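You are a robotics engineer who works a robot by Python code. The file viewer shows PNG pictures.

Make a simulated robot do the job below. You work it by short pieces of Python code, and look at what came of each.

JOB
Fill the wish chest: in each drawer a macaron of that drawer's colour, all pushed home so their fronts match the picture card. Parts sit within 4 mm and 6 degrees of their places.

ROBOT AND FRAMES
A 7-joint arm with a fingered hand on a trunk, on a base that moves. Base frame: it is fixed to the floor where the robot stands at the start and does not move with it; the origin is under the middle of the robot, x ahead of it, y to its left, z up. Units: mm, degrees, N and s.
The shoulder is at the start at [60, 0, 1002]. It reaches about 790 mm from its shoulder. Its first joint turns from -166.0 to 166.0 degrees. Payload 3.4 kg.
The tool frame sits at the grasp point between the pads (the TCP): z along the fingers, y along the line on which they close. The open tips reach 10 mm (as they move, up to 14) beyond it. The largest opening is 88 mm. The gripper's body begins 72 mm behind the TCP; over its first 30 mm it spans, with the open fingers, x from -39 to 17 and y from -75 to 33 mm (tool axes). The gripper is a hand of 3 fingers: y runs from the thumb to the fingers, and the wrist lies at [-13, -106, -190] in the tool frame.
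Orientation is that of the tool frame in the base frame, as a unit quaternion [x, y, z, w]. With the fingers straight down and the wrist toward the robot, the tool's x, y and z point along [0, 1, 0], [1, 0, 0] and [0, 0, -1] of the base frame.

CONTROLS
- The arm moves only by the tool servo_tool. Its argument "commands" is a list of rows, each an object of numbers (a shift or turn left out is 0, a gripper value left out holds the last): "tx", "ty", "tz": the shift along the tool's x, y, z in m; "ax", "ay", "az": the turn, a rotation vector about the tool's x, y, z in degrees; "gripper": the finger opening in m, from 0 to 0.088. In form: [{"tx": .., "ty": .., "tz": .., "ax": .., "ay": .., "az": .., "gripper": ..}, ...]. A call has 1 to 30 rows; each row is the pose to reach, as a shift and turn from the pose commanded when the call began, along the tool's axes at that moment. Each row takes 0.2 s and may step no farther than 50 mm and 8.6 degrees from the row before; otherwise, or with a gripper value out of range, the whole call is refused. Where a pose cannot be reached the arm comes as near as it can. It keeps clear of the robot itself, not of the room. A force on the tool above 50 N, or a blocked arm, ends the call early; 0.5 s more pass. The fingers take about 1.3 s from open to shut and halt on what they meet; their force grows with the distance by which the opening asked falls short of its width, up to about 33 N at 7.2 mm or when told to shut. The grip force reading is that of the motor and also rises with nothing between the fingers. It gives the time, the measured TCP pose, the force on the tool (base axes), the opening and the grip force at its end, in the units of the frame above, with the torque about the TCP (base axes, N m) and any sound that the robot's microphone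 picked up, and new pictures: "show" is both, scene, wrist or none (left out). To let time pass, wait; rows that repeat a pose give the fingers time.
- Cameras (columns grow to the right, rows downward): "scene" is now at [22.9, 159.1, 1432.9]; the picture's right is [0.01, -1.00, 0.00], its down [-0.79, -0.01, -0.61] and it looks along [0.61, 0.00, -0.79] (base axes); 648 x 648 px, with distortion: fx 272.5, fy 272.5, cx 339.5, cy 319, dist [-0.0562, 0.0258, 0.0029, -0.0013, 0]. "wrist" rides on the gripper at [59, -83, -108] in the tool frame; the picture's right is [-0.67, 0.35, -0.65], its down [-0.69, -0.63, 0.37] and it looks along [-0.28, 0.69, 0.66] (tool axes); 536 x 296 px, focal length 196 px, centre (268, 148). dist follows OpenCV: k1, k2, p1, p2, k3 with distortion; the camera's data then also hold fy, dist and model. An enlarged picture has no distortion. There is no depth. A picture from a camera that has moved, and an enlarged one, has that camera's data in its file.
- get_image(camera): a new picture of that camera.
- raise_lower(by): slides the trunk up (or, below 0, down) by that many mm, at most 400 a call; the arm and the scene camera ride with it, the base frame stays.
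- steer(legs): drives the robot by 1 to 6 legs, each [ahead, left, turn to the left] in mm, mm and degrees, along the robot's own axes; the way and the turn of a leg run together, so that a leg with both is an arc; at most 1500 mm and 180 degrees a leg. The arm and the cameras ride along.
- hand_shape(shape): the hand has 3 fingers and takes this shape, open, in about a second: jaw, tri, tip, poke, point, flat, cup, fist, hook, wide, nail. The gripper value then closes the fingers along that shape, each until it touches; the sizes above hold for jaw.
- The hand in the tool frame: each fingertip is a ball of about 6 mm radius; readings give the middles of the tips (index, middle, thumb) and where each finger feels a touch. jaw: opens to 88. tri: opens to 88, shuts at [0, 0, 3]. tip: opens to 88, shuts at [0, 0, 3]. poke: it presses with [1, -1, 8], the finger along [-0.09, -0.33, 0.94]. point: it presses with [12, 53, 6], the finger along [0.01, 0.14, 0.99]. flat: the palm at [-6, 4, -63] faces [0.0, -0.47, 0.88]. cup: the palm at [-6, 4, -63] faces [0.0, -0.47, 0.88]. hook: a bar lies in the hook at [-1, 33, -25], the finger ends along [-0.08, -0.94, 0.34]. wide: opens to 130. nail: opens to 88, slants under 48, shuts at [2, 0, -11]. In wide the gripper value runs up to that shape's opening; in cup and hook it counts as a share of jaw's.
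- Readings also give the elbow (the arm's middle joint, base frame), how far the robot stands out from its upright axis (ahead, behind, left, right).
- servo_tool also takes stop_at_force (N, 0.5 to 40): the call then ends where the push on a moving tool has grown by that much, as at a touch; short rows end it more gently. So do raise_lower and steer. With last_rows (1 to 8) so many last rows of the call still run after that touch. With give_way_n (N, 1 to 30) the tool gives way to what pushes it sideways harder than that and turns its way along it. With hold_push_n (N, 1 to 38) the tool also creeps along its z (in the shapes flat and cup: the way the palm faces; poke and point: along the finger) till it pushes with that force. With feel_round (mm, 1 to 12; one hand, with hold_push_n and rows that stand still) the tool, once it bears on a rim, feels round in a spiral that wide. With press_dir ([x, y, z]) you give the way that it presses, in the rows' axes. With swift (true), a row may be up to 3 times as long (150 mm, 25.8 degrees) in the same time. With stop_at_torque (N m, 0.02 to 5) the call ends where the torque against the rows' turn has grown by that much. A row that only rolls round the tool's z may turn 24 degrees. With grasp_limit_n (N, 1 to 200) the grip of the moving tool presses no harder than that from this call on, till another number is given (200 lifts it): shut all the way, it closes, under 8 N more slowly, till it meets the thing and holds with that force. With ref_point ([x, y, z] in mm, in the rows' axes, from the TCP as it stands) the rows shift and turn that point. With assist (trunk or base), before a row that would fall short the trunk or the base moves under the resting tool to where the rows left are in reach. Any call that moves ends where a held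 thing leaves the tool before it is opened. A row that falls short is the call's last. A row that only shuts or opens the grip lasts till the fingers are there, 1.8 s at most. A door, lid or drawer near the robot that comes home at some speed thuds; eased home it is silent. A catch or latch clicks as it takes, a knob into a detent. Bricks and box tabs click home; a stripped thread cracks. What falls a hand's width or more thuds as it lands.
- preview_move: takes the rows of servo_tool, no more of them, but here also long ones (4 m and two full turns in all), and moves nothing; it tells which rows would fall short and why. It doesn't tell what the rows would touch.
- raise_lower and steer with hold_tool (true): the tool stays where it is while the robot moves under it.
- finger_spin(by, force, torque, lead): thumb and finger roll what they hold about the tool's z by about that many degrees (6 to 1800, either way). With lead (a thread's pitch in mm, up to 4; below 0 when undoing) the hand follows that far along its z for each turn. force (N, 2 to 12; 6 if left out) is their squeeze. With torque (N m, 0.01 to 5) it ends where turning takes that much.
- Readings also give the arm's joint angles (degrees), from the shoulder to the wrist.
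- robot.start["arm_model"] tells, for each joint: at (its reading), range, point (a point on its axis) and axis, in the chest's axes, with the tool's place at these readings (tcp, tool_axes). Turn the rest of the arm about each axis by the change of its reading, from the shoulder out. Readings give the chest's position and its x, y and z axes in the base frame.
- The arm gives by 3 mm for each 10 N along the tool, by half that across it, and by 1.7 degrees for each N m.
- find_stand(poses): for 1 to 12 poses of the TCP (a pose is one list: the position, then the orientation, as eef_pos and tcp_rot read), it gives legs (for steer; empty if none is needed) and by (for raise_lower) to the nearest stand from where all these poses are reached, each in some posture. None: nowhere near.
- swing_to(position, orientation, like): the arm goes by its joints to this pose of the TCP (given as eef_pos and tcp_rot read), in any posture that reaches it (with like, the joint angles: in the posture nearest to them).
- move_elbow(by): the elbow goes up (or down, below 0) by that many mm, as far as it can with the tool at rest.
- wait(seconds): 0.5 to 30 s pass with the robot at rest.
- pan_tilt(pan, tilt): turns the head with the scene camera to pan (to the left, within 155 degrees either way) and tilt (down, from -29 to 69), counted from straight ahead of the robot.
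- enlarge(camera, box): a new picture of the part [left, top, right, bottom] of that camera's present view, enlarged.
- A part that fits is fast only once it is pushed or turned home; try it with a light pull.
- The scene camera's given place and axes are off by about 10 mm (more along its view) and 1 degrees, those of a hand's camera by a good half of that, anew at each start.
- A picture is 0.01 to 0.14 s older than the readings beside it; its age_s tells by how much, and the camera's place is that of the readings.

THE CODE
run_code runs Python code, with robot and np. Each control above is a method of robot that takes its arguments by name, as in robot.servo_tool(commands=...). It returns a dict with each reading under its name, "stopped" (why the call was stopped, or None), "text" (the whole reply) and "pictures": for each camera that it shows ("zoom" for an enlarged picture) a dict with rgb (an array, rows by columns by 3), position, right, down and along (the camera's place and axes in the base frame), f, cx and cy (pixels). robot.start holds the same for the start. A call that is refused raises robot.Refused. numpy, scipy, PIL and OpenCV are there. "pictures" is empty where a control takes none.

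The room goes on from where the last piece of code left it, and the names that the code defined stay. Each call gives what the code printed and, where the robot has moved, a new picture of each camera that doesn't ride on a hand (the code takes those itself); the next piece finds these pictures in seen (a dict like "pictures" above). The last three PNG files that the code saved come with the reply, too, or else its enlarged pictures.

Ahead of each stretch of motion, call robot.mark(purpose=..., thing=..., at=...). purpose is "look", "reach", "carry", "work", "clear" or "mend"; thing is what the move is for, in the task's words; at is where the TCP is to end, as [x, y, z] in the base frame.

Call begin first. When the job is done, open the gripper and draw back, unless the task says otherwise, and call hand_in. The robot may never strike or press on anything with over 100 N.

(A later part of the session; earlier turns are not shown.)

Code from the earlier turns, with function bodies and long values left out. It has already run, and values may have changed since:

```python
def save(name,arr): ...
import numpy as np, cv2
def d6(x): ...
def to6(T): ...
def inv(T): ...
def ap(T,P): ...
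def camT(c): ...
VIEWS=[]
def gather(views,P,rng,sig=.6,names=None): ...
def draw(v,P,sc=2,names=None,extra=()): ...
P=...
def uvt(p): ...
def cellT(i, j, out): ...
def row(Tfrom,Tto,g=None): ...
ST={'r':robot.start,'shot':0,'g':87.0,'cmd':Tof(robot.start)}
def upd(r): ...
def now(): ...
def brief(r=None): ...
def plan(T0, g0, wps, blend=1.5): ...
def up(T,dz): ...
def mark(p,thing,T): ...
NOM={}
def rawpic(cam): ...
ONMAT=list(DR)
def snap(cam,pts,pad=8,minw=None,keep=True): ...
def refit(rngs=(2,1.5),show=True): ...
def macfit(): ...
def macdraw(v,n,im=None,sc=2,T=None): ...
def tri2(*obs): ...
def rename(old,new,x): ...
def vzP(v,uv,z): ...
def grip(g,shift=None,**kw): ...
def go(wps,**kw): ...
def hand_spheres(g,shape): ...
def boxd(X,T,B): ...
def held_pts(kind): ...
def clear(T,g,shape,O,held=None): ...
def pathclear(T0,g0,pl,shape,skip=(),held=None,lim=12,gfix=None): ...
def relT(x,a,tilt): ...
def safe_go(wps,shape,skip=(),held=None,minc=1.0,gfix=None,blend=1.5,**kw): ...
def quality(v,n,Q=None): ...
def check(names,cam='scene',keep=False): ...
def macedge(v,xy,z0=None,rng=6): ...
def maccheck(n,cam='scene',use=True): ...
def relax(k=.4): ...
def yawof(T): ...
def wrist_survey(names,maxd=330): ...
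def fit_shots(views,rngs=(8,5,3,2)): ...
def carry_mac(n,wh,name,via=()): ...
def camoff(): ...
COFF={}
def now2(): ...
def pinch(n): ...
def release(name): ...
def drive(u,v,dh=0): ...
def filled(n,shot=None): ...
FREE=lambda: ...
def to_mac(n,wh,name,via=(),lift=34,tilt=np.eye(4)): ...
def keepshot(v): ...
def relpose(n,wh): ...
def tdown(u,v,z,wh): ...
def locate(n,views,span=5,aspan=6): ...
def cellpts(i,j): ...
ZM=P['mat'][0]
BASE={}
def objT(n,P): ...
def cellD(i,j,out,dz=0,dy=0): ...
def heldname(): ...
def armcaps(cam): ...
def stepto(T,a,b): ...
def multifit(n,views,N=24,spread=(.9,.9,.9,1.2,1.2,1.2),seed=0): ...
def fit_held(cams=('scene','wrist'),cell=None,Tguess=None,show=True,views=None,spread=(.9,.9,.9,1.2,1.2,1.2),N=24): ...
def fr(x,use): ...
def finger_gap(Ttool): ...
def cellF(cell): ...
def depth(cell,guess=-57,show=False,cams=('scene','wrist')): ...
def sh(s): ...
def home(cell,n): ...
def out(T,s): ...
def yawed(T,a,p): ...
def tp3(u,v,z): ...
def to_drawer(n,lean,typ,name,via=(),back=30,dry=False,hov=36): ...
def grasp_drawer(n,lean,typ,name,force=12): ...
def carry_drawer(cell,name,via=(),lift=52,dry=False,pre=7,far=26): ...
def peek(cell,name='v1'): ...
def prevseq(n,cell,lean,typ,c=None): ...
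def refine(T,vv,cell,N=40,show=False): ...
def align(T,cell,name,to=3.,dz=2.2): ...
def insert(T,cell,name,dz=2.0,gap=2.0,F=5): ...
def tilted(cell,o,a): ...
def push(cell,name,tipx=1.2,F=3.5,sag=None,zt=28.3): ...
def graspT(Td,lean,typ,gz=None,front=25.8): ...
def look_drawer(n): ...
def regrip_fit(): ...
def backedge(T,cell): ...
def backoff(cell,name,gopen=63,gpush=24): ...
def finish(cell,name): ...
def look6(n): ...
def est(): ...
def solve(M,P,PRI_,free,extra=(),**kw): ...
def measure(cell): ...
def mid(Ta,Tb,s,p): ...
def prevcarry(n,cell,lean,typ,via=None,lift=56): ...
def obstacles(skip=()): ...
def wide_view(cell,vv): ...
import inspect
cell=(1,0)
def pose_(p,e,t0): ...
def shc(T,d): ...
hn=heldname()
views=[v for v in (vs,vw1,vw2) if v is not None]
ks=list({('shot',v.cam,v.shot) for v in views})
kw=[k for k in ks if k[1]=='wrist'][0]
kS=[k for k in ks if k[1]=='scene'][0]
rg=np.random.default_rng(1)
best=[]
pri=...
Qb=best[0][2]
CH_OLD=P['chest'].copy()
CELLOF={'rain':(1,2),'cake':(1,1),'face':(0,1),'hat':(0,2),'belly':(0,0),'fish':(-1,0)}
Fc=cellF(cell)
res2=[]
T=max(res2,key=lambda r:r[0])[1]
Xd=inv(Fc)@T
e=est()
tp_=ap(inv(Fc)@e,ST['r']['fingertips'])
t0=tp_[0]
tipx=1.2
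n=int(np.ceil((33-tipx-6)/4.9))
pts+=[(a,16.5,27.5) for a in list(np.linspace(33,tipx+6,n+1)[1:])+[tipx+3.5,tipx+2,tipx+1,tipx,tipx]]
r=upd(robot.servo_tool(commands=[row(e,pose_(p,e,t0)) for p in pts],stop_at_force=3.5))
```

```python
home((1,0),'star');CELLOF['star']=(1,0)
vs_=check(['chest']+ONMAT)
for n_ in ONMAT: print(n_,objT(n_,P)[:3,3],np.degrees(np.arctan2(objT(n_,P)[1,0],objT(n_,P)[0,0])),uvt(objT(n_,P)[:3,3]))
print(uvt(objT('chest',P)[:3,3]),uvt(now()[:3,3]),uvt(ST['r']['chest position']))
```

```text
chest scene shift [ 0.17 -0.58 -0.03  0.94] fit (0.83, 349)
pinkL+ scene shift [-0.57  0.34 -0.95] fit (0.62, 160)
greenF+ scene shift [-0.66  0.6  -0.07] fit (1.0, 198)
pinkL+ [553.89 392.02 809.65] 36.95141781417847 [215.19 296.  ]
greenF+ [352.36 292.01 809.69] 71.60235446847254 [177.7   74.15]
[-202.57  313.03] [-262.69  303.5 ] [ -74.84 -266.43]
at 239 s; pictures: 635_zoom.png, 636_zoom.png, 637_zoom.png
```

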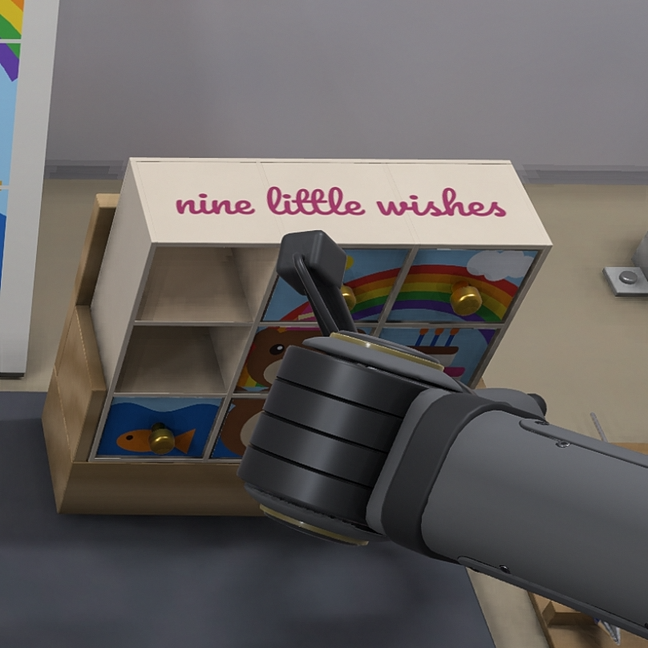

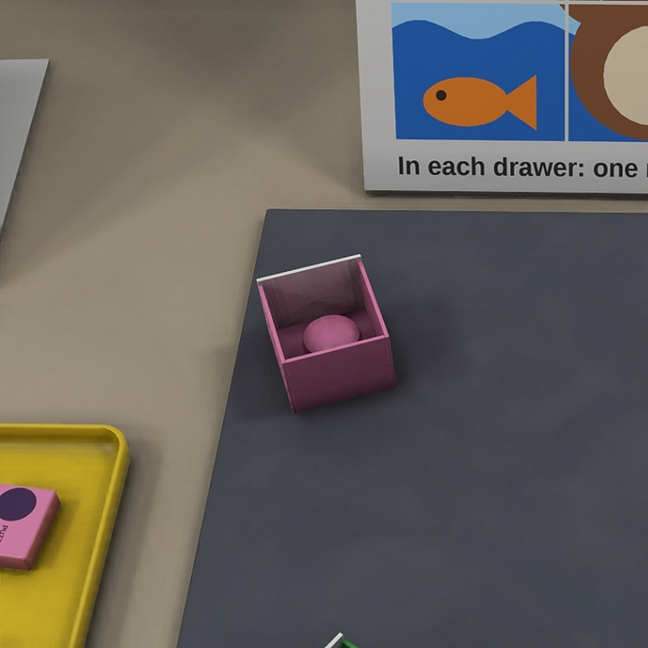

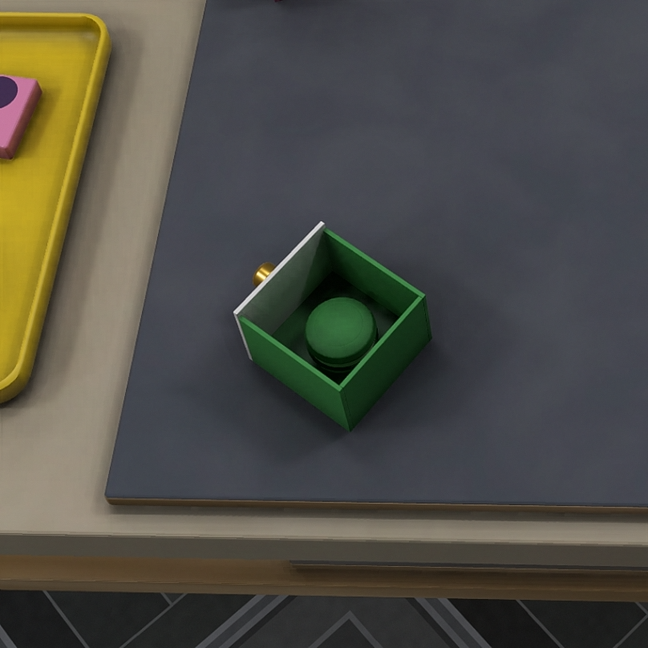

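```python
P['chest']=P['chest']+[.17,-.58,0,.94,0,0]
for n_,c_ in CELLOF.items(): home(c_,n_)
print(P['chest'],CH_OLD)
for lean in (32,):
    for cell in ((-1,2),(-1,1)):
        prevseq('greenF+',cell,lean,'A')
c=ST['cmd'];Tg=graspT(objT('greenF+',P),32,'A');print('turn',np.linalg.norm(to6(inv(c)@Tg)[3:]),to6(inv(c)@Tg))
```

```text
[691.12  -3.57 852.55 196.96  -0.03   0.02] [691.5   -4.9  852.55 196.71  -0.03   0.03]
greenF+ 32 A every row is in reach
fingertips at the last pose, as now bent (base frame): [[657.0, 62.0, 963.0], [668.0, 66.0, 971.0], [671.0, 28.0, 967.0]]
greenF+ 32 A every row is in reach
fingertips at the last pose, as now bent (base frame): [[657.0, 62.0, 918.0], [668.0, 66.0, 926.0], [671.0, 28.0, 922.0]]
turn 88.07079573241343 [-187.   -461.33 -104.84    4.47  -66.8   -57.22]
at 239 s; pictures: scene
```

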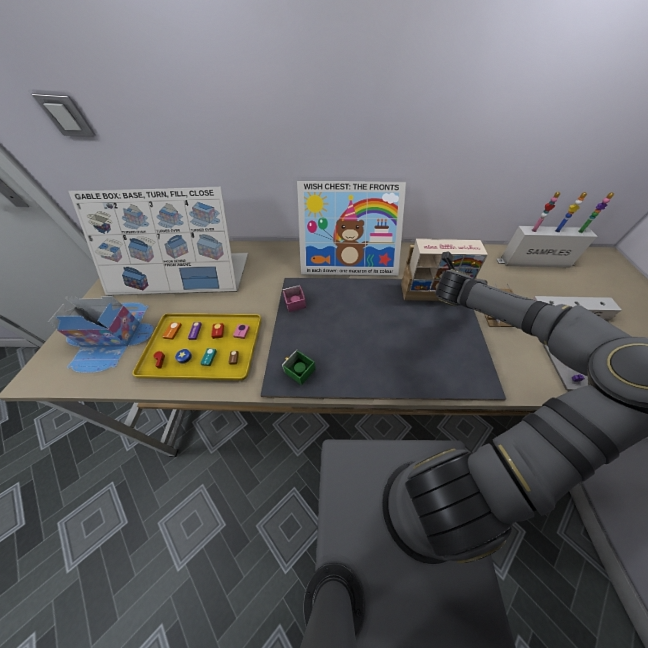

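```python
to_drawer('greenF+',32,'A','green drawer',dry=True)
```

```text
16 rows {'greenF+': (16.0, 'f', 12)}
16 rows; every row is in reach
fingertips at the last pose, as now bent (base frame): [[375.0, 309.0, 865.0], [372.0, 297.0, 873.0], [340.0, 316.0, 869.0]]
at 239 s; pictures: scene
```

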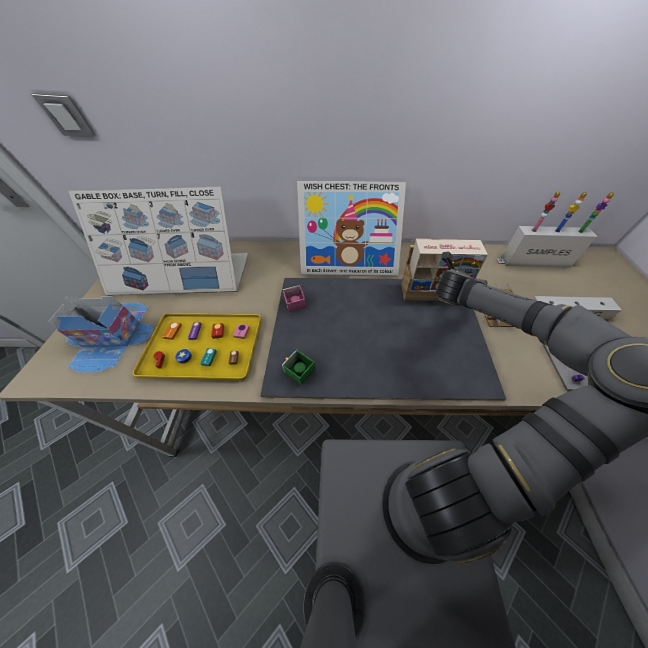

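```python
to_drawer('greenF+',32,'A','green drawer')
d,q=look6('greenF+')
vs_=check(['chest'])
```

```text
16 rows {'greenF+': (16.0, 'f', 12)}
16 rows; err [-1.75 -3.74 -1.99 -0.16  0.24 -0.04]  vs tracked [-2.42 -0.48  3.86  0.18 -0.22 -0.06]
t 243.7 pos [357.9, 310.2, 868.7] F [1.5, 0.0, -1.4] w 72.1 gf 0.0 q [-29.1, 49.0, 42.1, 81.5, 121.7, -104.1, -75.5] stop None
    fingertips: [[6.2, 42.1, 3.8], [-8.5, 41.5, 2.7], [0.0, -42.1, 3.2]]
    joints allow a turn about the tool's z of: [30.0, -100.0]
held [1.68 1.31 0.06 0.18 0.15 0.01] sd [1.16 1.19 1.17 0.2  0.2  0.2 ] scores [np.float64(0.92), np.float64(0.92), np.float64(0.92), np.float64(0.92), np.float64(0.92)] fit [('w', (1.0, 201), (0, 0))]
   shots [('wrist', array([ 0.04,  0.02,  0.09,  0.  ,  0.01, -0.  ]))]
seen at [1.8  1.33 0.03 0.07 0.06 0.03] (0.98, 201)
chest scene shift [-0.08  0.08 -0.05 -0.05] fit (0.85, 585)
at 244 s; pictures: scene, v1.png
```

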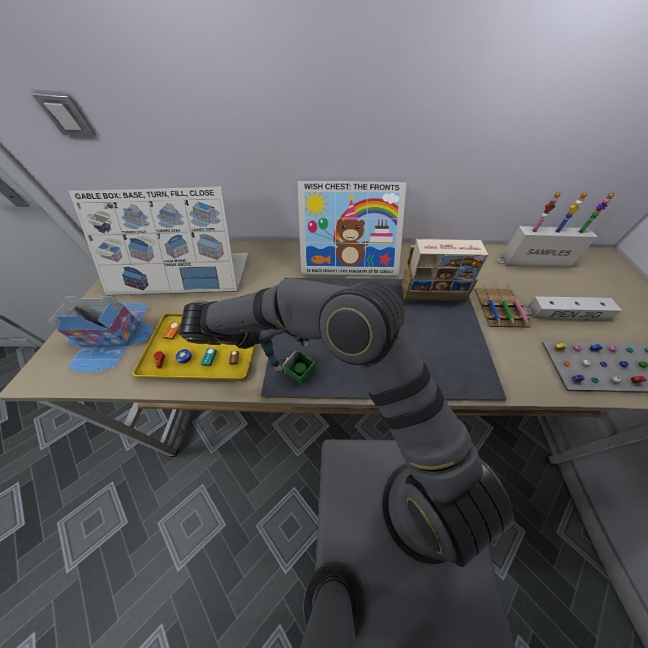

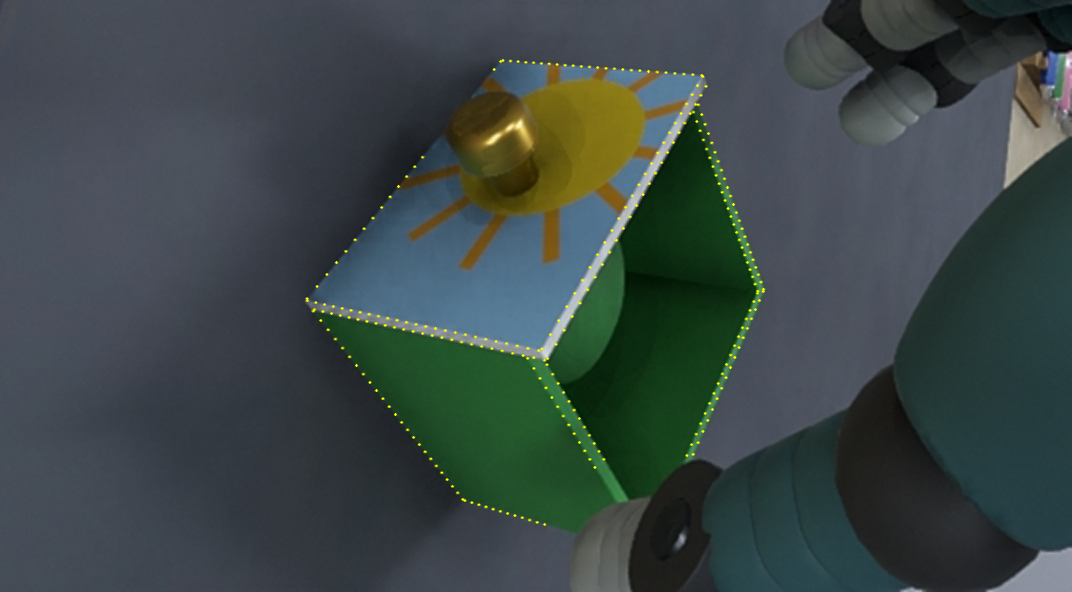

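```python
n='greenF+';T0=objT(n,P).copy();print(P['d_'+n])
off=T0[:3,:3]@np.array([d[0],d[1],0])*.7
P['d_'+n]=P['d_'+n]+[off[0],off[1],0];print(to6(inv(T0)@objT(n,P)))
cell=(-1,2)
prevcarry(n,cell,32,'A')
viaf=lambda Tg,G:[mid(up(Tg,56),cellD(*cell,26,2.2)@inv(G),.55,tp3(-20,170,945))]
prevcarry(n,cell,32,'A',via=viaf)
G_=inv(graspT(objT(n,P),32,'A'))@objT(n,P);print(uvt((cellD(*cell,26,2.2)@inv(G_))[:3,3]),(cellD(*cell,26,2.2)@inv(G_))[:3,3])
```

```text
[352.36 292.01  71.6 ]
[1.26 0.93 0.   0.   0.   0.  ]
21 {'in_face': (14.3, 'o', 18), 'in_hat': (12.7, 'o', 18), 'chest': (9.3, 'o', 18)}
would fall short: row 15, 16, 17, 18, 19, 20, 21, 22 (row 15: joint 7 at its end (1 is at the shoulder); short by 12.0 mm and 4.0 degrees; another posture of the arm reaches the last pose; with assist the robot looks for a place from which the rows are in reach)
fingertips at the last pose, as now bent (base frame): [[650.0, 86.0, 963.0], [661.0, 89.0, 971.0], [678.0, 7.0, 966.0]]
21 {'in_face': (14.2, 'o', 18), 'in_hat': (12.6, 'o', 18), 'chest': (9.3, 'o', 18)}
would fall short: row 15, 16, 17, 18, 19, 20, 21, 22 (row 15: joint 7 at its end (1 is at the shoulder); short by 17.0 mm and 7.0 degrees; another posture of the arm reaches the last pose; with assist the robot looks for a place from which the rows are in reach)
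fingertips at the last pose, as now bent (base frame): [[650.0, 86.0, 963.0], [661.0, 89.0, 971.0], [678.0, 7.0, 966.0]]
[-146.45  236.78] [601.73  28.7  969.64]
at 244 s; pictures: scene
```

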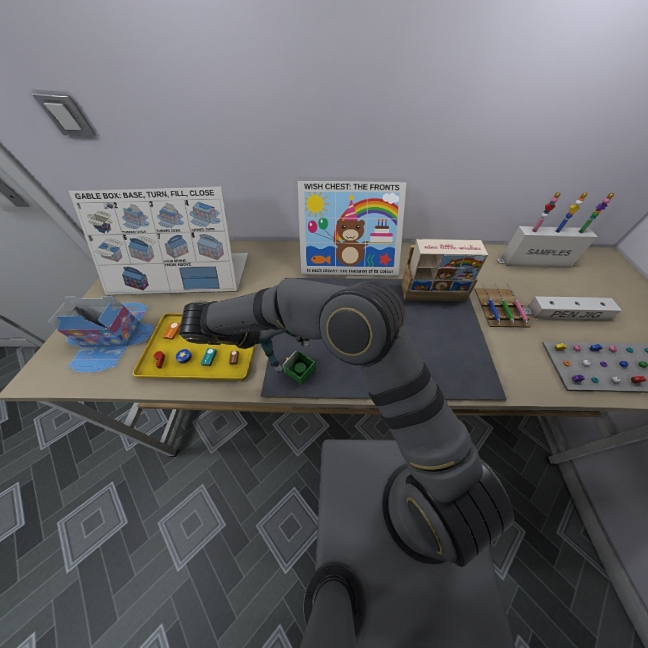

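```python
am=robot.start['arm_model'];print(am if isinstance(am,str) else [(j['range']) for j in am['joints']] if 'joints' in am else am)
c=ST['cmd'];Td=objT(n,P)
def tryc(lean,vias,show=True):
    Tg=graspT(Td,lean,'A');G=inv(Tg)@Td;Te=cellD(*cell,26,2.2)@inv(G)
    w=[(up(Tg,56),None,40)]+[(mid(up(Tg,56),Te,s,tp3(*p)),None,45) for s,p in vias]+[(Te,None,42),(cellD(*cell,-42,2)@inv(G),None,42)]
    pl=plan(Tg,0,w)
    if len(pl)>29: print('too long',len(pl));return
    t=robot.preview_move(commands=[row(c,Tg)]+[row(c,T) for T,g in pl])['text'].split('\n')[0]
    print(lean,vias,len(pl),t[:170])
for vias in ([(.5,(-20,100,900))],[(.3,(-60,150,900))],[(.8,(60,170,900))],[(.5,(20,240,900))],[(.5,(-100,100,880))],[(.2,(-100,180,960))],[(.9,(100,130,930))]):
    tryc(32,vias)
for lean in (24,40): tryc(lean,[])
```

```text
{'at': [43.26, -21.01, -7.41, 94.38, 25.36, 82.04, -48.74], 'range': [[-164.0, 164.0], [-84.0, 118.0], [-147.0, 147.0], [2.0, 147.0], [-164.0, 164.0], [-115.0, 115.0], [-172.0, 172.0]], 'point': [[60.7, -0.3, -153.2], [60.8, -0.4, 0.3], [40.5, 18.8, 73.3], [13.1, 38.5, 255.6], [65.8, -29.0, 316.5], [193.4, -186.4, 376.2], [235.5, -186.5, 320.2]], 'axis': [[-0.0008, 0.0004, -1.0], [0.6853, 0.7282, -0.0003], [-0.2604, 0.2454, 0.9338], [0.7673, 0.6396, 0.0459], [0.6042, -0.7451, 0.2825], [0.6014, 0.6589, 0.4519], [0.6015, -0.0011, -0.7989]], 'slides': [False, False, False, False, False, False, False], 'tcp': [299.2, -173.9, 186.3], 'tool_axes': [[0.0013, 1.0, -0.0004], [1.0, -0.0013, -0.0004], [-0.0004, -0.0004, -1.0]]}
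32 [(0.5, (-20, 100, 900))] 21 would fall short: row 11, 12, 13, 14, 15, 16, 17, 18, 19, 20, 21, 22 (row 11: joint 4 at its end (1 is at the shoulder); short by 25.0 mm and 7.0 degrees; another posture
32 [(0.3, (-60, 150, 900))] 22 would fall short: row 15, 16, 17, 18, 19, 20, 21, 22, 23 (row 15: joint 7 at its end (1 is at the shoulder); short by 6.0 mm and 4.0 degrees; another posture of the arm r
32 [(0.8, (60, 170, 900))] 23 every row is in reach
32 [(0.5, (20, 240, 900))] 21 would fall short: row 15, 16, 17, 18, 19, 20, 21, 22 (row 15: joint 7 at its end (1 is at the shoulder); short by 15.0 mm and 5.0 degrees; another posture of the arm reac
32 [(0.5, (-100, 100, 880))] 21 would fall short: row 9, 10, 11, 12, 13, 14, 15, 16, 17, 18, 19, 20, 21, 22 (row 9: joint 4 at its end (1 is at the shoulder); short by 4.0 mm and 1.0 degrees; another po
32 [(0.2, (-100, 180, 960))] 25 would fall short: row 17, 18, 19, 20, 21, 22, 23, 24, 25, 26 (row 17: joint 7 at its end (1 is at the shoulder); short by 2.0 mm and 3.0 degrees; another posture of the a
32 [(0.9, (100, 130, 930))] 26 would fall short: row 19, 20, 21, 22, 23, 24, 25, 26, 27 (row 19: joint 7 at its end (1 is at the shoulder); short by 36.0 mm and 5.0 degrees; another posture of the arm 
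24 [] 21 would fall short: row 15, 16, 17, 18, 19, 20, 21, 22 (row 15: joint 7 at its end (1 is at the shoulder); short by 21.0 mm and 7.0 degrees; another posture of the arm reac
40 [] 21 every row is in reach
at 244 s; pictures: scene
```

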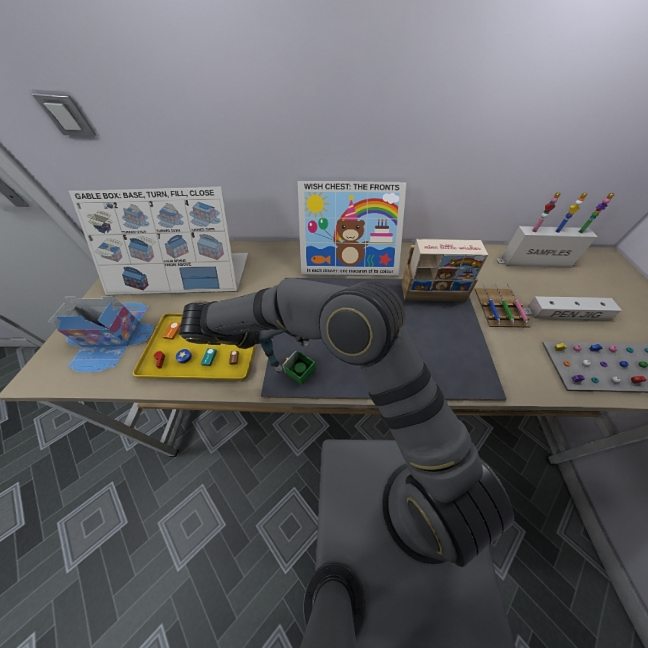

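```python
for lean in (34,36,38,42,45): tryc(lean,[])
for lean in (32,38,40,42):
    Tg=graspT(Td,lean,'A');G=inv(Tg)@Td
    ref=ST['cmd'];pl=plan(ref,ST['g'],[(up(Tg,20),68,20),(Tg,64,12)],1.)
    tool=lambda o:cellD(*cell,o,2)@inv(G)
    ST_G=ST['G'];ST['G']=G
    try: fg=finger_gap(tool(-30))
    except Exception as ex: fg=ex
    ST['G']=ST_G
    print(lean,len(pl),pathclear(ref,ST['g'],pl,'jaw',lim=40),'| gap at -30',fg,pathclear(tool(0),52,[(tool(-29),52)],'jaw',gfix=52,lim=40))
```

```text
34 [] 21 would fall short: row 15, 16, 17, 18, 19, 20, 21, 22 (row 15: joint 7 at its end (1 is at the shoulder); short by 10.0 mm and 3.0 degrees; another posture of the arm reac
36 [] 21 would fall short: row 15, 16, 17, 18, 19, 20, 21, 22 (row 15: joint 7 at its end (1 is at the shoulder); short by 7.0 mm and 2.0 degrees; another posture of the arm reach
38 [] 21 would fall short: row 15, 16, 17, 18, 19, 20, 21, 22 (row 15: joint 7 at its end (1 is at the shoulder); short by 18.0 mm and 6.0 degrees; another posture of the arm reac
42 [] 21 every row is in reach
45 [] 21 every row is in reach
32 4 {'greenF+': (5.6, 'f', 3), 'table': (13.2, 'f', 3)} | gap at -30 3.4783766160805243 {'in_face': (29.8, 'f', 0), 'in_hat': (11.9, 'f', 0), 'chest': (4.7, 'f', 0)}
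38 4 {'greenF+': (5.6, 'f', 3), 'table': (12.9, 'f', 3)} | gap at -30 4.233510781959442 {'in_face': (30.1, 'f', 0), 'in_hat': (12.2, 'f', 0), 'chest': (5.4, 'f', 0)}
40 4 {'greenF+': (5.5, 'f', 3), 'table': (12.9, 'f', 3)} | gap at -30 4.516105527111154 {'in_face': (30.3, 'f', 0), 'in_hat': (12.3, 'f', 0), 'chest': (5.7, 'f', 0)}
42 4 {'greenF+': (5.4, 'f', 3), 'table': (12.8, 'f', 3)} | gap at -30 4.81358364687131 {'in_face': (30.4, 'f', 0), 'in_hat': (12.4, 'f', 0), 'chest': (6.0, 'f', 0)}
at 244 s; pictures: scene
```

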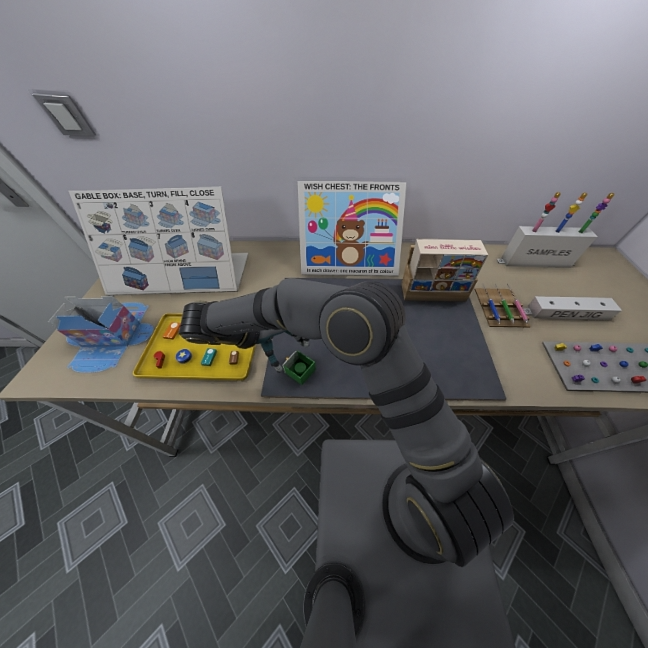

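```python
X,R,K=hand_spheres(64,'jaw');print(set(K))
for lean in (32,42,44):
    Tg=graspT(Td,lean,'A');W=ap(Tg,X)
    print(lean,{k:(round(float((W[K==k,2]-R[K==k]).min()),1),uvt(W[K==k][(W[K==k,2]-R[K==k]).argmin()]).round(0)) for k in set(K)},'cam',ap(Tg,[59,-83,-108]).round(0),'wrist',ap(Tg,[-13,-106,-190]).round(0))
print(list(obstacles(()).keys()) if isinstance(obstacles(()),dict) else [o[0] for o in obstacles(())])
print(ZM)
vt=snap('scene',[tp3(240,0,810),tp3(480,0,810),tp3(240,220,810),tp3(480,220,810),tp3(150,60,860)],keep=False);save('v1',vt.rgb)
```

```text
{np.str_('c'), np.str_('h'), np.str_('f')}
32 {np.str_('c'): (873.9, array([348.,  80.])), np.str_('h'): (860.7, array([242.,  71.])), np.str_('f'): (822.9, array([178., 120.]))} cam [314. 443. 895.] wrist [ 287.  434. 1003.]
42 {np.str_('c'): (852.5, array([356.,  86.])), np.str_('h'): (855.5, array([248.,  75.])), np.str_('f'): (822.5, array([178., 120.]))} cam [317. 453. 875.] wrist [296. 461. 985.]
44 {np.str_('c'): (848.0, array([357.,  87.])), np.str_('h'): (854.3, array([249.,  76.])), np.str_('f'): (822.4, array([178., 120.]))} cam [318. 454. 871.] wrist [298. 466. 980.]
['pinkL+', 'greenF+', 'in_rain', 'in_cake', 'in_face', 'in_hat', 'in_belly', 'in_fish', 'in_star', 'chest', 'card', 'table', 'pens']
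809.667525065901
at 244 s; pictures: v1.png
```

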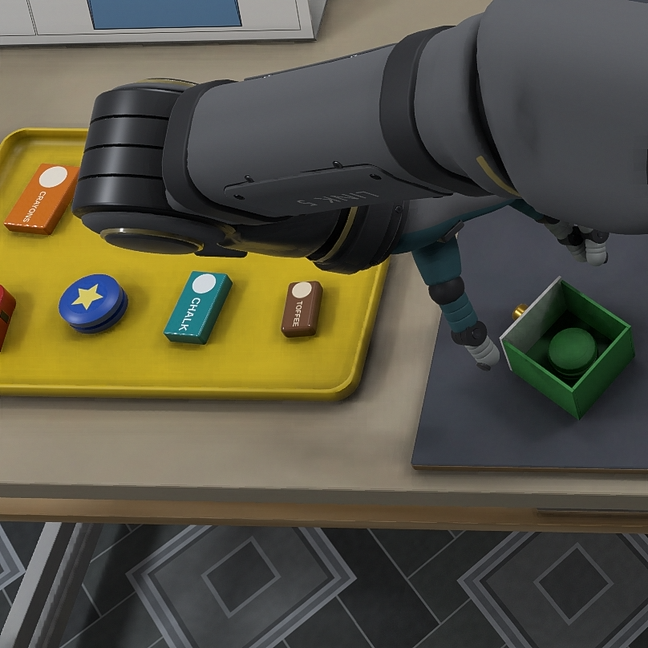

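```python
grasp_drawer(n,42,'A','sun drawer')
regrip_fit();relax(.6)
carry_drawer(cell,'sun drawer',lift=56,pre=6,dry=True)
c=ST['cmd'];G=ST['G']
w=[(up(c,8),None,8),(up(c,56),None,26),(cellD(*cell,26,2.2)@inv(G),None,42),(cellD(*cell,-42,2)@inv(G),None,42)]
print(robot.preview_move(commands=[row(c,T) for T,g in plan(c,0,w)])['text'])
```

```text
{'greenF+': (5.4, 'f', 3)}
err [-0.73 -1.41  2.26  0.29 -0.13 -0.55]
t 246.5 pos [357.5, 314.9, 833.5] F [0.0, 0.3, -0.3] w 49.6 gf 11.9 q [-37.4, 58.3, 33.1, 70.1, 123.3, -108.2, -83.6] stop None
    mean force: [0.0, 0.02, -0.05]
    fingertips: [[4.5, 26.4, 2.9], [-9.2, 26.3, 2.9], [0.1, -35.2, 3.3]]
    touch: [[5.8, 22.5, 3.8], [-8.5, 22.4, 2.5], [0.2, -29.7, 3.2]]
    joints allow a turn about the tool's z of: [20.0, -100.0]
held [ 0.27 -0.04 -0.51 -0.04 -0.24  1.19] sd [1.14 1.2  1.19 0.33 0.3  0.37] scores [np.float64(0.74), np.float64(0.74), np.float64(0.74), np.float64(0.73), np.float64(0.71)] fit [('w', (0.79, 101), (0, 0))]
   shots [('wrist', array([ 0.02,  0.02, -0.  , -0.  ,  0.  , -0.  ]))]
drawer in tool [10.06 -6.13  5.74 -2.2   0.07 -0.7 ] (0.79, 101)
23 rows {'in_face': (11.4, 'o', 22), 'in_hat': (9.0, 'o', 22), 'chest': (6.0, 'o', 22)}
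23 rows; every row is in reach
fingertips at the last pose, as now bent (base frame): [[600.0, 60.0, 970.0], [610.0, 63.0, 980.0], [621.0, 3.0, 971.0]]
every row is in reach
fingertips at the last pose, as now bent (base frame): [[646.0, 74.0, 970.0], [656.0, 77.0, 979.0], [667.0, 17.0, 971.0]]
at 247 s; pictures: scene, v1.png
```

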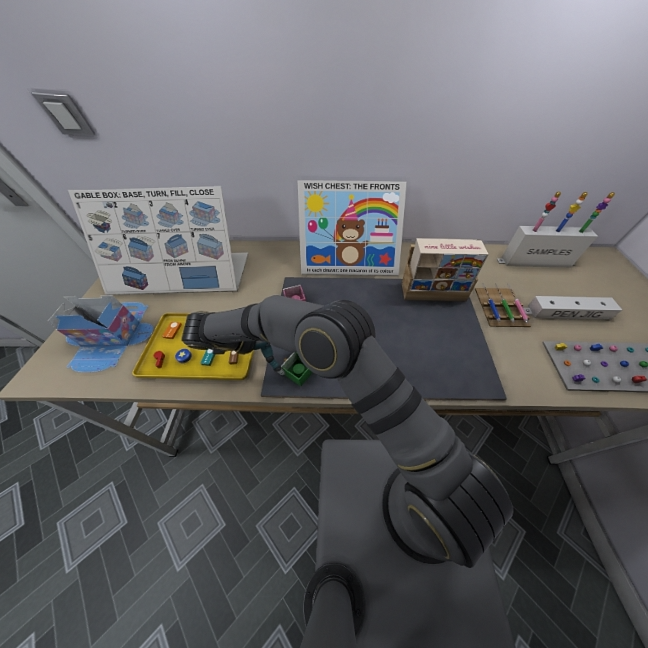

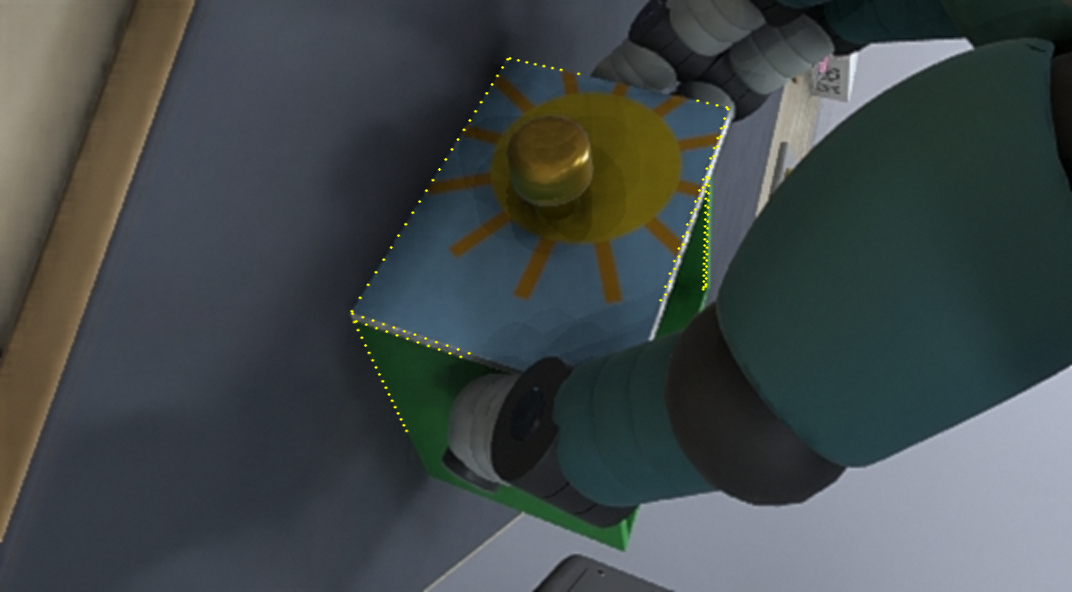

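```python
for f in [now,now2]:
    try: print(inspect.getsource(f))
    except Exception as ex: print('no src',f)
print('now2 vs now',to6(inv(now())@now2()))
print('tips on drawer',ap(inv(ST['G']),ST['r']['fingertips']).round(1))
G0=inv(graspT(np.eye(4),42,'A'));print('nominal',ap(inv(G0),ST['r']['fingertips']).round(1))
print(to6(inv(G0)@ST['G']), to6(inv(Td)@est()@ST['G']))
print(ST['r']['text'])
```

```text
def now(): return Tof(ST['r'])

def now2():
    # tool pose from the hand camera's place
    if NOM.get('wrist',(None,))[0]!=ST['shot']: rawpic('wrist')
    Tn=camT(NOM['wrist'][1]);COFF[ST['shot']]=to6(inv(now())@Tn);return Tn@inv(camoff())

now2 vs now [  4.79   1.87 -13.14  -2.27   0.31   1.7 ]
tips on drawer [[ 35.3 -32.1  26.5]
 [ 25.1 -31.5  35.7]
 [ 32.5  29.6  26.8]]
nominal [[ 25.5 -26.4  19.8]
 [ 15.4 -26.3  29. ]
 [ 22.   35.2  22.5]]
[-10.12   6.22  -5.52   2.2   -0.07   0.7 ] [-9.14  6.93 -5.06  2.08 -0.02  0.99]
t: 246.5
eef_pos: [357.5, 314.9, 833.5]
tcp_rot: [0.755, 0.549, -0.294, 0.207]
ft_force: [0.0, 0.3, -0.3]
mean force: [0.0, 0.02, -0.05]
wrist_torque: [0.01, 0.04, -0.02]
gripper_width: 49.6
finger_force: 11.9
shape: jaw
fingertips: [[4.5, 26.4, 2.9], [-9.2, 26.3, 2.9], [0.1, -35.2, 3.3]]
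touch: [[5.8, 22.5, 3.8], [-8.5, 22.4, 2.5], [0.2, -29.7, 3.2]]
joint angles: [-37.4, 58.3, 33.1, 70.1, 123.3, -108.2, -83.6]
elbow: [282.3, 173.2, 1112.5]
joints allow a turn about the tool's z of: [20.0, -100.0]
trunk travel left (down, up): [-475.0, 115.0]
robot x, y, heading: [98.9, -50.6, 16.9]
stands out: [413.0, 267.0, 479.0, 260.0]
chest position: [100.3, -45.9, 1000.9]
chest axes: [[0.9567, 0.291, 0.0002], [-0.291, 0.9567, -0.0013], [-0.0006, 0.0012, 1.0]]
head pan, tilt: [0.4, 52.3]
at 247 s; pictures: none, as the robot has not moved
```

```python
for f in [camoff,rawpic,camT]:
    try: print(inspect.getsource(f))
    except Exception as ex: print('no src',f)
ks_=sorted(COFF)[-8:]
for k in ks_: print(k,COFF[k].round(2))
print('camoff',to6(camoff()))
pw=robot.get_image(camera='wrist');p=pw['pictures']['wrist'];print({k:v for k,v in p.items() if k!='rgb'});print(pw['text'][:600])
print(to6(inv(now())@camT(p)))
print({k:v for k,v in NOM['wrist'][1].items() if k!='rgb'},NOM['wrist'][0],ST['shot'])
```

```text
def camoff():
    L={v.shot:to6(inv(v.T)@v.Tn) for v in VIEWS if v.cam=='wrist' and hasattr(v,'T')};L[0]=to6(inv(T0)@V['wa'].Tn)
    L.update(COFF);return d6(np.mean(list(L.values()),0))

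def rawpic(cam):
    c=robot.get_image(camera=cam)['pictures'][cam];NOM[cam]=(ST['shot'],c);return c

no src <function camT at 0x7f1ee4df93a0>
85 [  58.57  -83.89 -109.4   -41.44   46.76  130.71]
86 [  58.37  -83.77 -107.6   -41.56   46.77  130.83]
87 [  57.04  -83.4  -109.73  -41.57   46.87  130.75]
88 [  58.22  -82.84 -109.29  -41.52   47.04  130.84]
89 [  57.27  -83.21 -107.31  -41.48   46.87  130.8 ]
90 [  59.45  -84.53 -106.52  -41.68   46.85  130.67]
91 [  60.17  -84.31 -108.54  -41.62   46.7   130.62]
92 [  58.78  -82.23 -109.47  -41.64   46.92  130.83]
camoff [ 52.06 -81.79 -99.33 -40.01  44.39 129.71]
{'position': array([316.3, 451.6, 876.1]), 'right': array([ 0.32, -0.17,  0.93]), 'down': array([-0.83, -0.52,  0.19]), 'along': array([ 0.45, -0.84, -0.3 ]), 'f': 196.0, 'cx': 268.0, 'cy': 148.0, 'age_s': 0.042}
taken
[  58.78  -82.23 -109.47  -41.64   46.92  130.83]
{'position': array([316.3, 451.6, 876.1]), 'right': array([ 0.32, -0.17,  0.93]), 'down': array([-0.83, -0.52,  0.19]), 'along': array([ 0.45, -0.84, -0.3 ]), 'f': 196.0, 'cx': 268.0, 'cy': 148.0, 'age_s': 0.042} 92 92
at 247 s; pictures: none, as the robot has not moved
```

```python
import dis,types
mine=set('n c e r T G X R K W w d q off res res2 views ks ks_ pri Q Qb M best rg v v2 vv vs vs_ vw vw1 vw2 f am t Td Tg Tg_ pl pts tipx tn t0 Fc cell hn kw kS sc ow p p1 pw ref tool fg G0 G_ viaf vt lean vias T0 tp_ Xd a o yw k b n_ c_ dx rng ST_G'.split())
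def gl(co):
    s={i.argval for i in dis.get_instructions(co) if i.opname in('LOAD_GLOBAL',)}
    for k_ in co.co_consts:
        if isinstance(k_,types.CodeType): s|=gl(k_)
    return s
for nm_,fn_ in list(globals().items()):
    if isinstance(fn_,types.FunctionType) and fn_.__globals__ is globals():
        x_=gl(fn_.__code__)&mine
        if x_: print(nm_,x_)
    elif isinstance(fn_,type) and fn_.__module__==__name__:
        for m_ in vars(fn_).values():
            if isinstance(m_,types.FunctionType):
                x_=gl(m_.__code__)&mine
                if x_: print(nm_,m_.__name__,x_)
def camoff():
    L={v.shot:to6(inv(v.T)@v.Tn) for v in VIEWS if v.cam=='wrist' and hasattr(v,'T')};L.pop(0,None)
    L.update(COFF);return d6(np.mean(list(L.values()),0))
print(to6(camoff()),to6(inv(now())@now2()))
```

```text
score {'best'}
con {'a'}
camoff {'T0'}
fr {'T', 'vv', 'pw'}
sh {'c'}
pose_ {'Fc'}
shc {'Fc'}
viaf {'cell'}
tryc {'c', 'cell', 'Td'}
tool {'G', 'cell'}
[  59.03  -83.03 -107.8   -41.58   46.87  130.79] [-0.34  0.84 -1.75 -0.05 -0.    0.06]
at 247 s; pictures: none, as the robot has not moved
```

```python
ST['G']=inv(est())@Td
regrip_fit()
print('tips on drawer',ap(inv(ST['G']),ST['r']['fingertips']).round(1))
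print('cmd vs now',to6(inv(ST['cmd'])@now()))
carry_drawer(cell,'sun drawer',lift=56,pre=6,dry=True)
c=ST['cmd'];G=ST['G']
w=[(up(c,8),None,8),(up(c,56),None,26),(cellD(*cell,26,2.2)@inv(G),None,42),(cellD(*cell,-42,2)@inv(G),None,42)]
print(robot.preview_move(commands=[row(c,T) for T,g in plan(c,0,w)])['text'])
print('gap at -30',finger_gap(cellD(*cell,-30,2)@inv(G)))
```

```text
held [ 0.35 -0.58 -0.54 -0.04 -0.3   1.19] sd [1.14 1.2  1.19 0.32 0.3  0.37] scores [np.float64(0.75), np.float64(0.75), np.float64(0.75), np.float64(0.73), np.float64(0.73)] fit [('w', (0.74, 101), (0, 0))]
   shots [('wrist', array([ 0.02,  0.04, -0.02, -0.  ,  0.  , -0.  ]))]
drawer in tool [-1.59 -3.59  0.88  0.55  0.43 -0.98] (0.74, 101)
tips on drawer [[ 23.6 -30.6  20.3]
 [ 13.5 -30.4  29.5]
 [ 21.2  31.   23.5]]
cmd vs now [-0.29 -0.56  0.9   0.12 -0.05 -0.22]
23 rows {'in_face': (11.4, 'o', 22), 'in_hat': (9.0, 'o', 22), 'chest': (6.0, 'o', 22)}
23 rows; every row is in reach
fingertips at the last pose, as now bent (base frame): [[612.0, 62.0, 964.0], [622.0, 65.0, 974.0], [632.0, 5.0, 968.0]]
every row is in reach
fingertips at the last pose, as now bent (base frame): [[658.0, 76.0, 964.0], [668.0, 79.0, 973.0], [678.0, 19.0, 968.0]]
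gap at -30 2.8783920799128175
at 247 s; pictures: scene, v1.png
```

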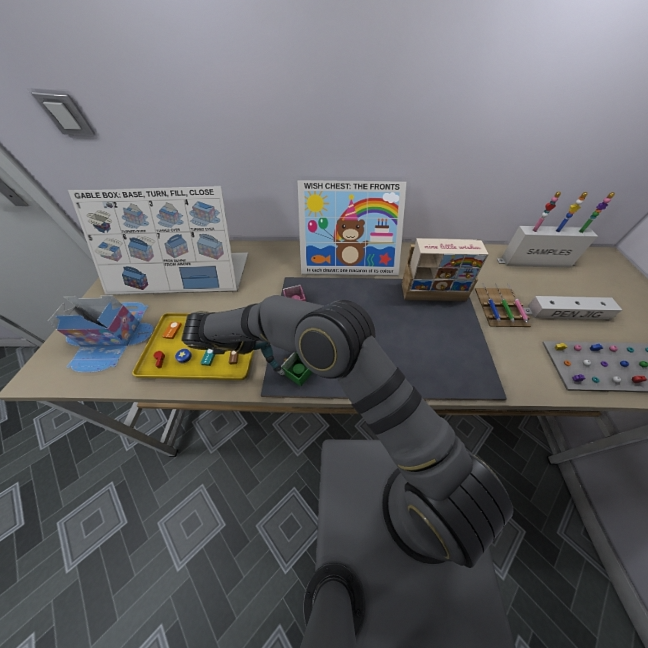

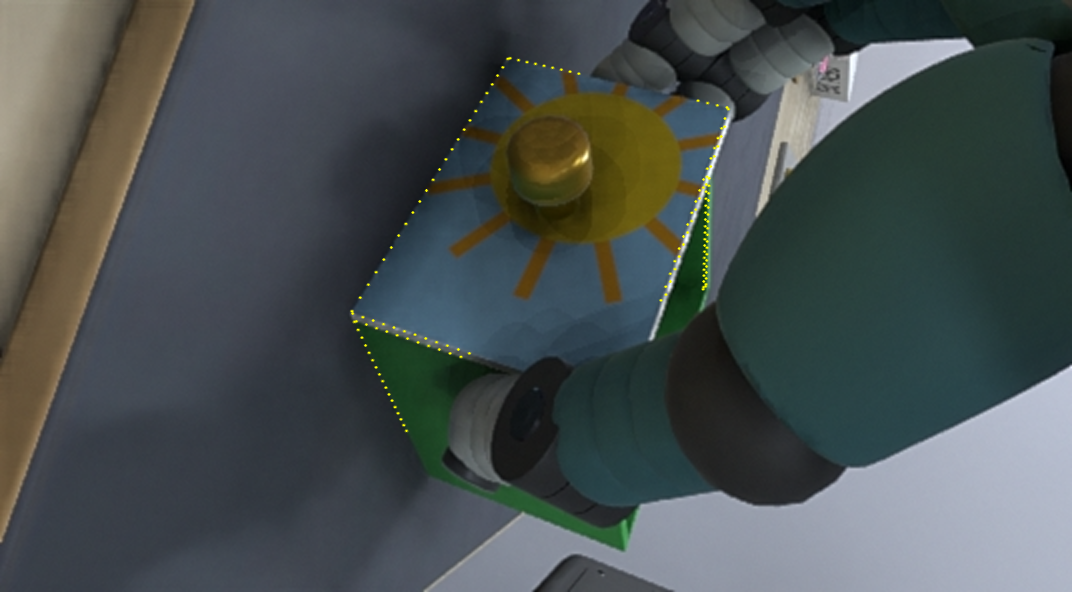

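```python
carry_drawer(cell,'sun drawer',lift=56,pre=7)
T,vv=measure(cell)
```

```text
23 rows {'in_face': (12.1, 'o', 22), 'in_hat': (9.9, 'o', 22), 'chest': (7.0, 'o', 22)}
23 rows; err [-0.43 -0.11 -1.24 -0.18 -0.01 -0.21]  vs tracked [1.17 0.02 0.62 0.27 0.05 0.04]
t 252.4 pos [618.6, 38.3, 969.1] F [-0.6, 0.6, -0.1] w 44.5 gf 12.5 q [-90.2, -46.9, -95.3, 106.3, 1.4, 40.1, -124.6] stop None
    fingertips: [[5.1, 24.7, 3.2], [-9.2, 26.3, 2.9], [-0.2, -33.9, 2.0]]
    touch: [[5.2, 23.1, 3.4], [-8.9, 22.3, 2.5], [0.8, -29.9, 2.4]]
    joints allow a turn about the tool's z of: [360.0, -130.0]
held [ 2.15 -0.19  0.86  0.44 -2.64 -0.58] sd [0.17 0.11 0.13 0.17 0.16 0.13] scores [np.float64(0.73), np.float64(0.66), np.float64(0.63), np.float64(0.63), np.float64(0.58)] fit [('s', (0.62, 60), (0.81, 229)), ('w', (0.81, 108), (0.95, 194)), ('w', (0.91, 82), (0.88, 212))]
   shots [('scene', array([ 0.22,  0.08,  0.42,  0.03, -0.02,  0.02])), ('wrist', array([ 0.7 ,  0.18, -1.77,  0.08, -0.11, -0.06]))]
   in cell frame [ 9.51 -0.24  1.76  0.57 -2.68 -0.78] back edge y,z [-0.04  0.48]
held [ 0.04  0.02  0.03 -0.02  0.02  0.01] sd [0.18 0.11 0.12 0.16 0.16 0.14] scores [np.float64(0.74), np.float64(0.74), np.float64(0.74), np.float64(0.74), np.float64(0.73)] fit [('s', (0.62, 60), (0.81, 229)), ('w', (0.83, 108), (0.95, 194)), ('w', (0.91, 82), (0.89, 212))]
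   shots [('scene', array([ 0.21,  0.09,  0.41,  0.03, -0.01,  0.02])), ('wrist', array([ 0.71,  0.18, -1.78,  0.08, -0.11, -0.05]))]
   in cell frame [ 9.55 -0.22  1.79  0.55 -2.66 -0.77] back edge y,z [-0.03  0.52]
at 252 s; pictures: scene, v1.png
```

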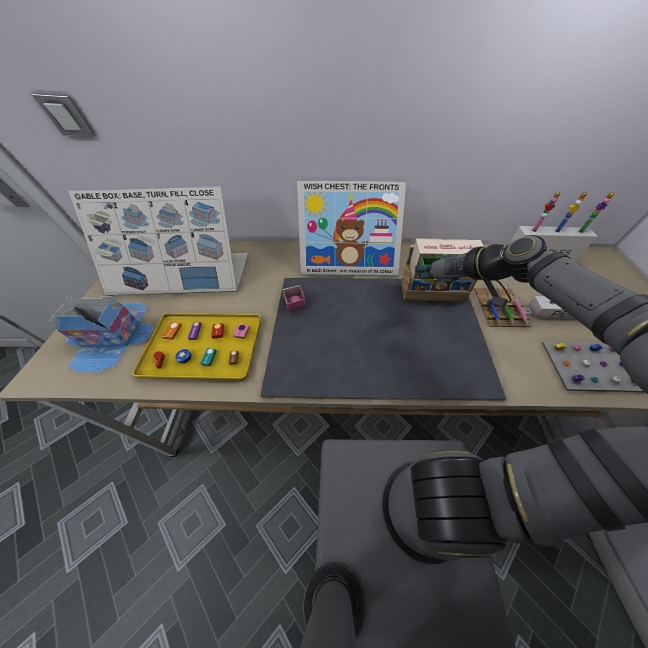

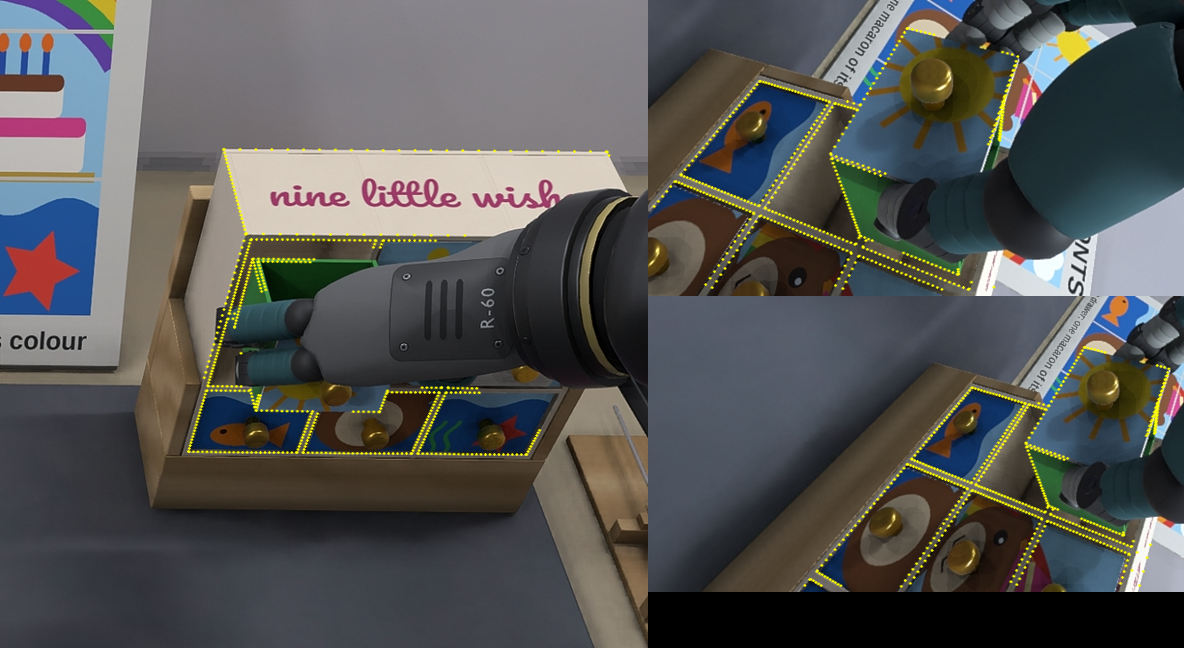

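```python
ok=insert(T,cell,'sun drawer',gap=1.2);print(ok)
peek(cell,'v1')
```

```text
insert to -31.1
{'in_hat': (11.2, 'f', 0), 'chest': (3.2, 'f', 0)}
t 254.9 pos [657.1, 48.4, 968.3] F [0.3, -0.1, 0.0] w 45.3 gf 11.8 q [-99.7, -50.5, -100.9, 97.8, 0.8, 40.3, -127.0] stop None
    fingertips: [[5.1, 24.7, 3.2], [-8.0, 25.0, 2.7], [-0.2, -33.9, 2.0]]
    touch: [[5.5, 22.0, 3.1], [-7.5, 21.6, 2.9], [0.9, -30.3, 1.4]]
    joints allow a turn about the tool's z of: [360.0, -120.0]
drawer by the readings [-31.12   0.69   2.07  -0.03  -0.04   0.36]
True
at 255 s; pictures: scene, v1.png
```

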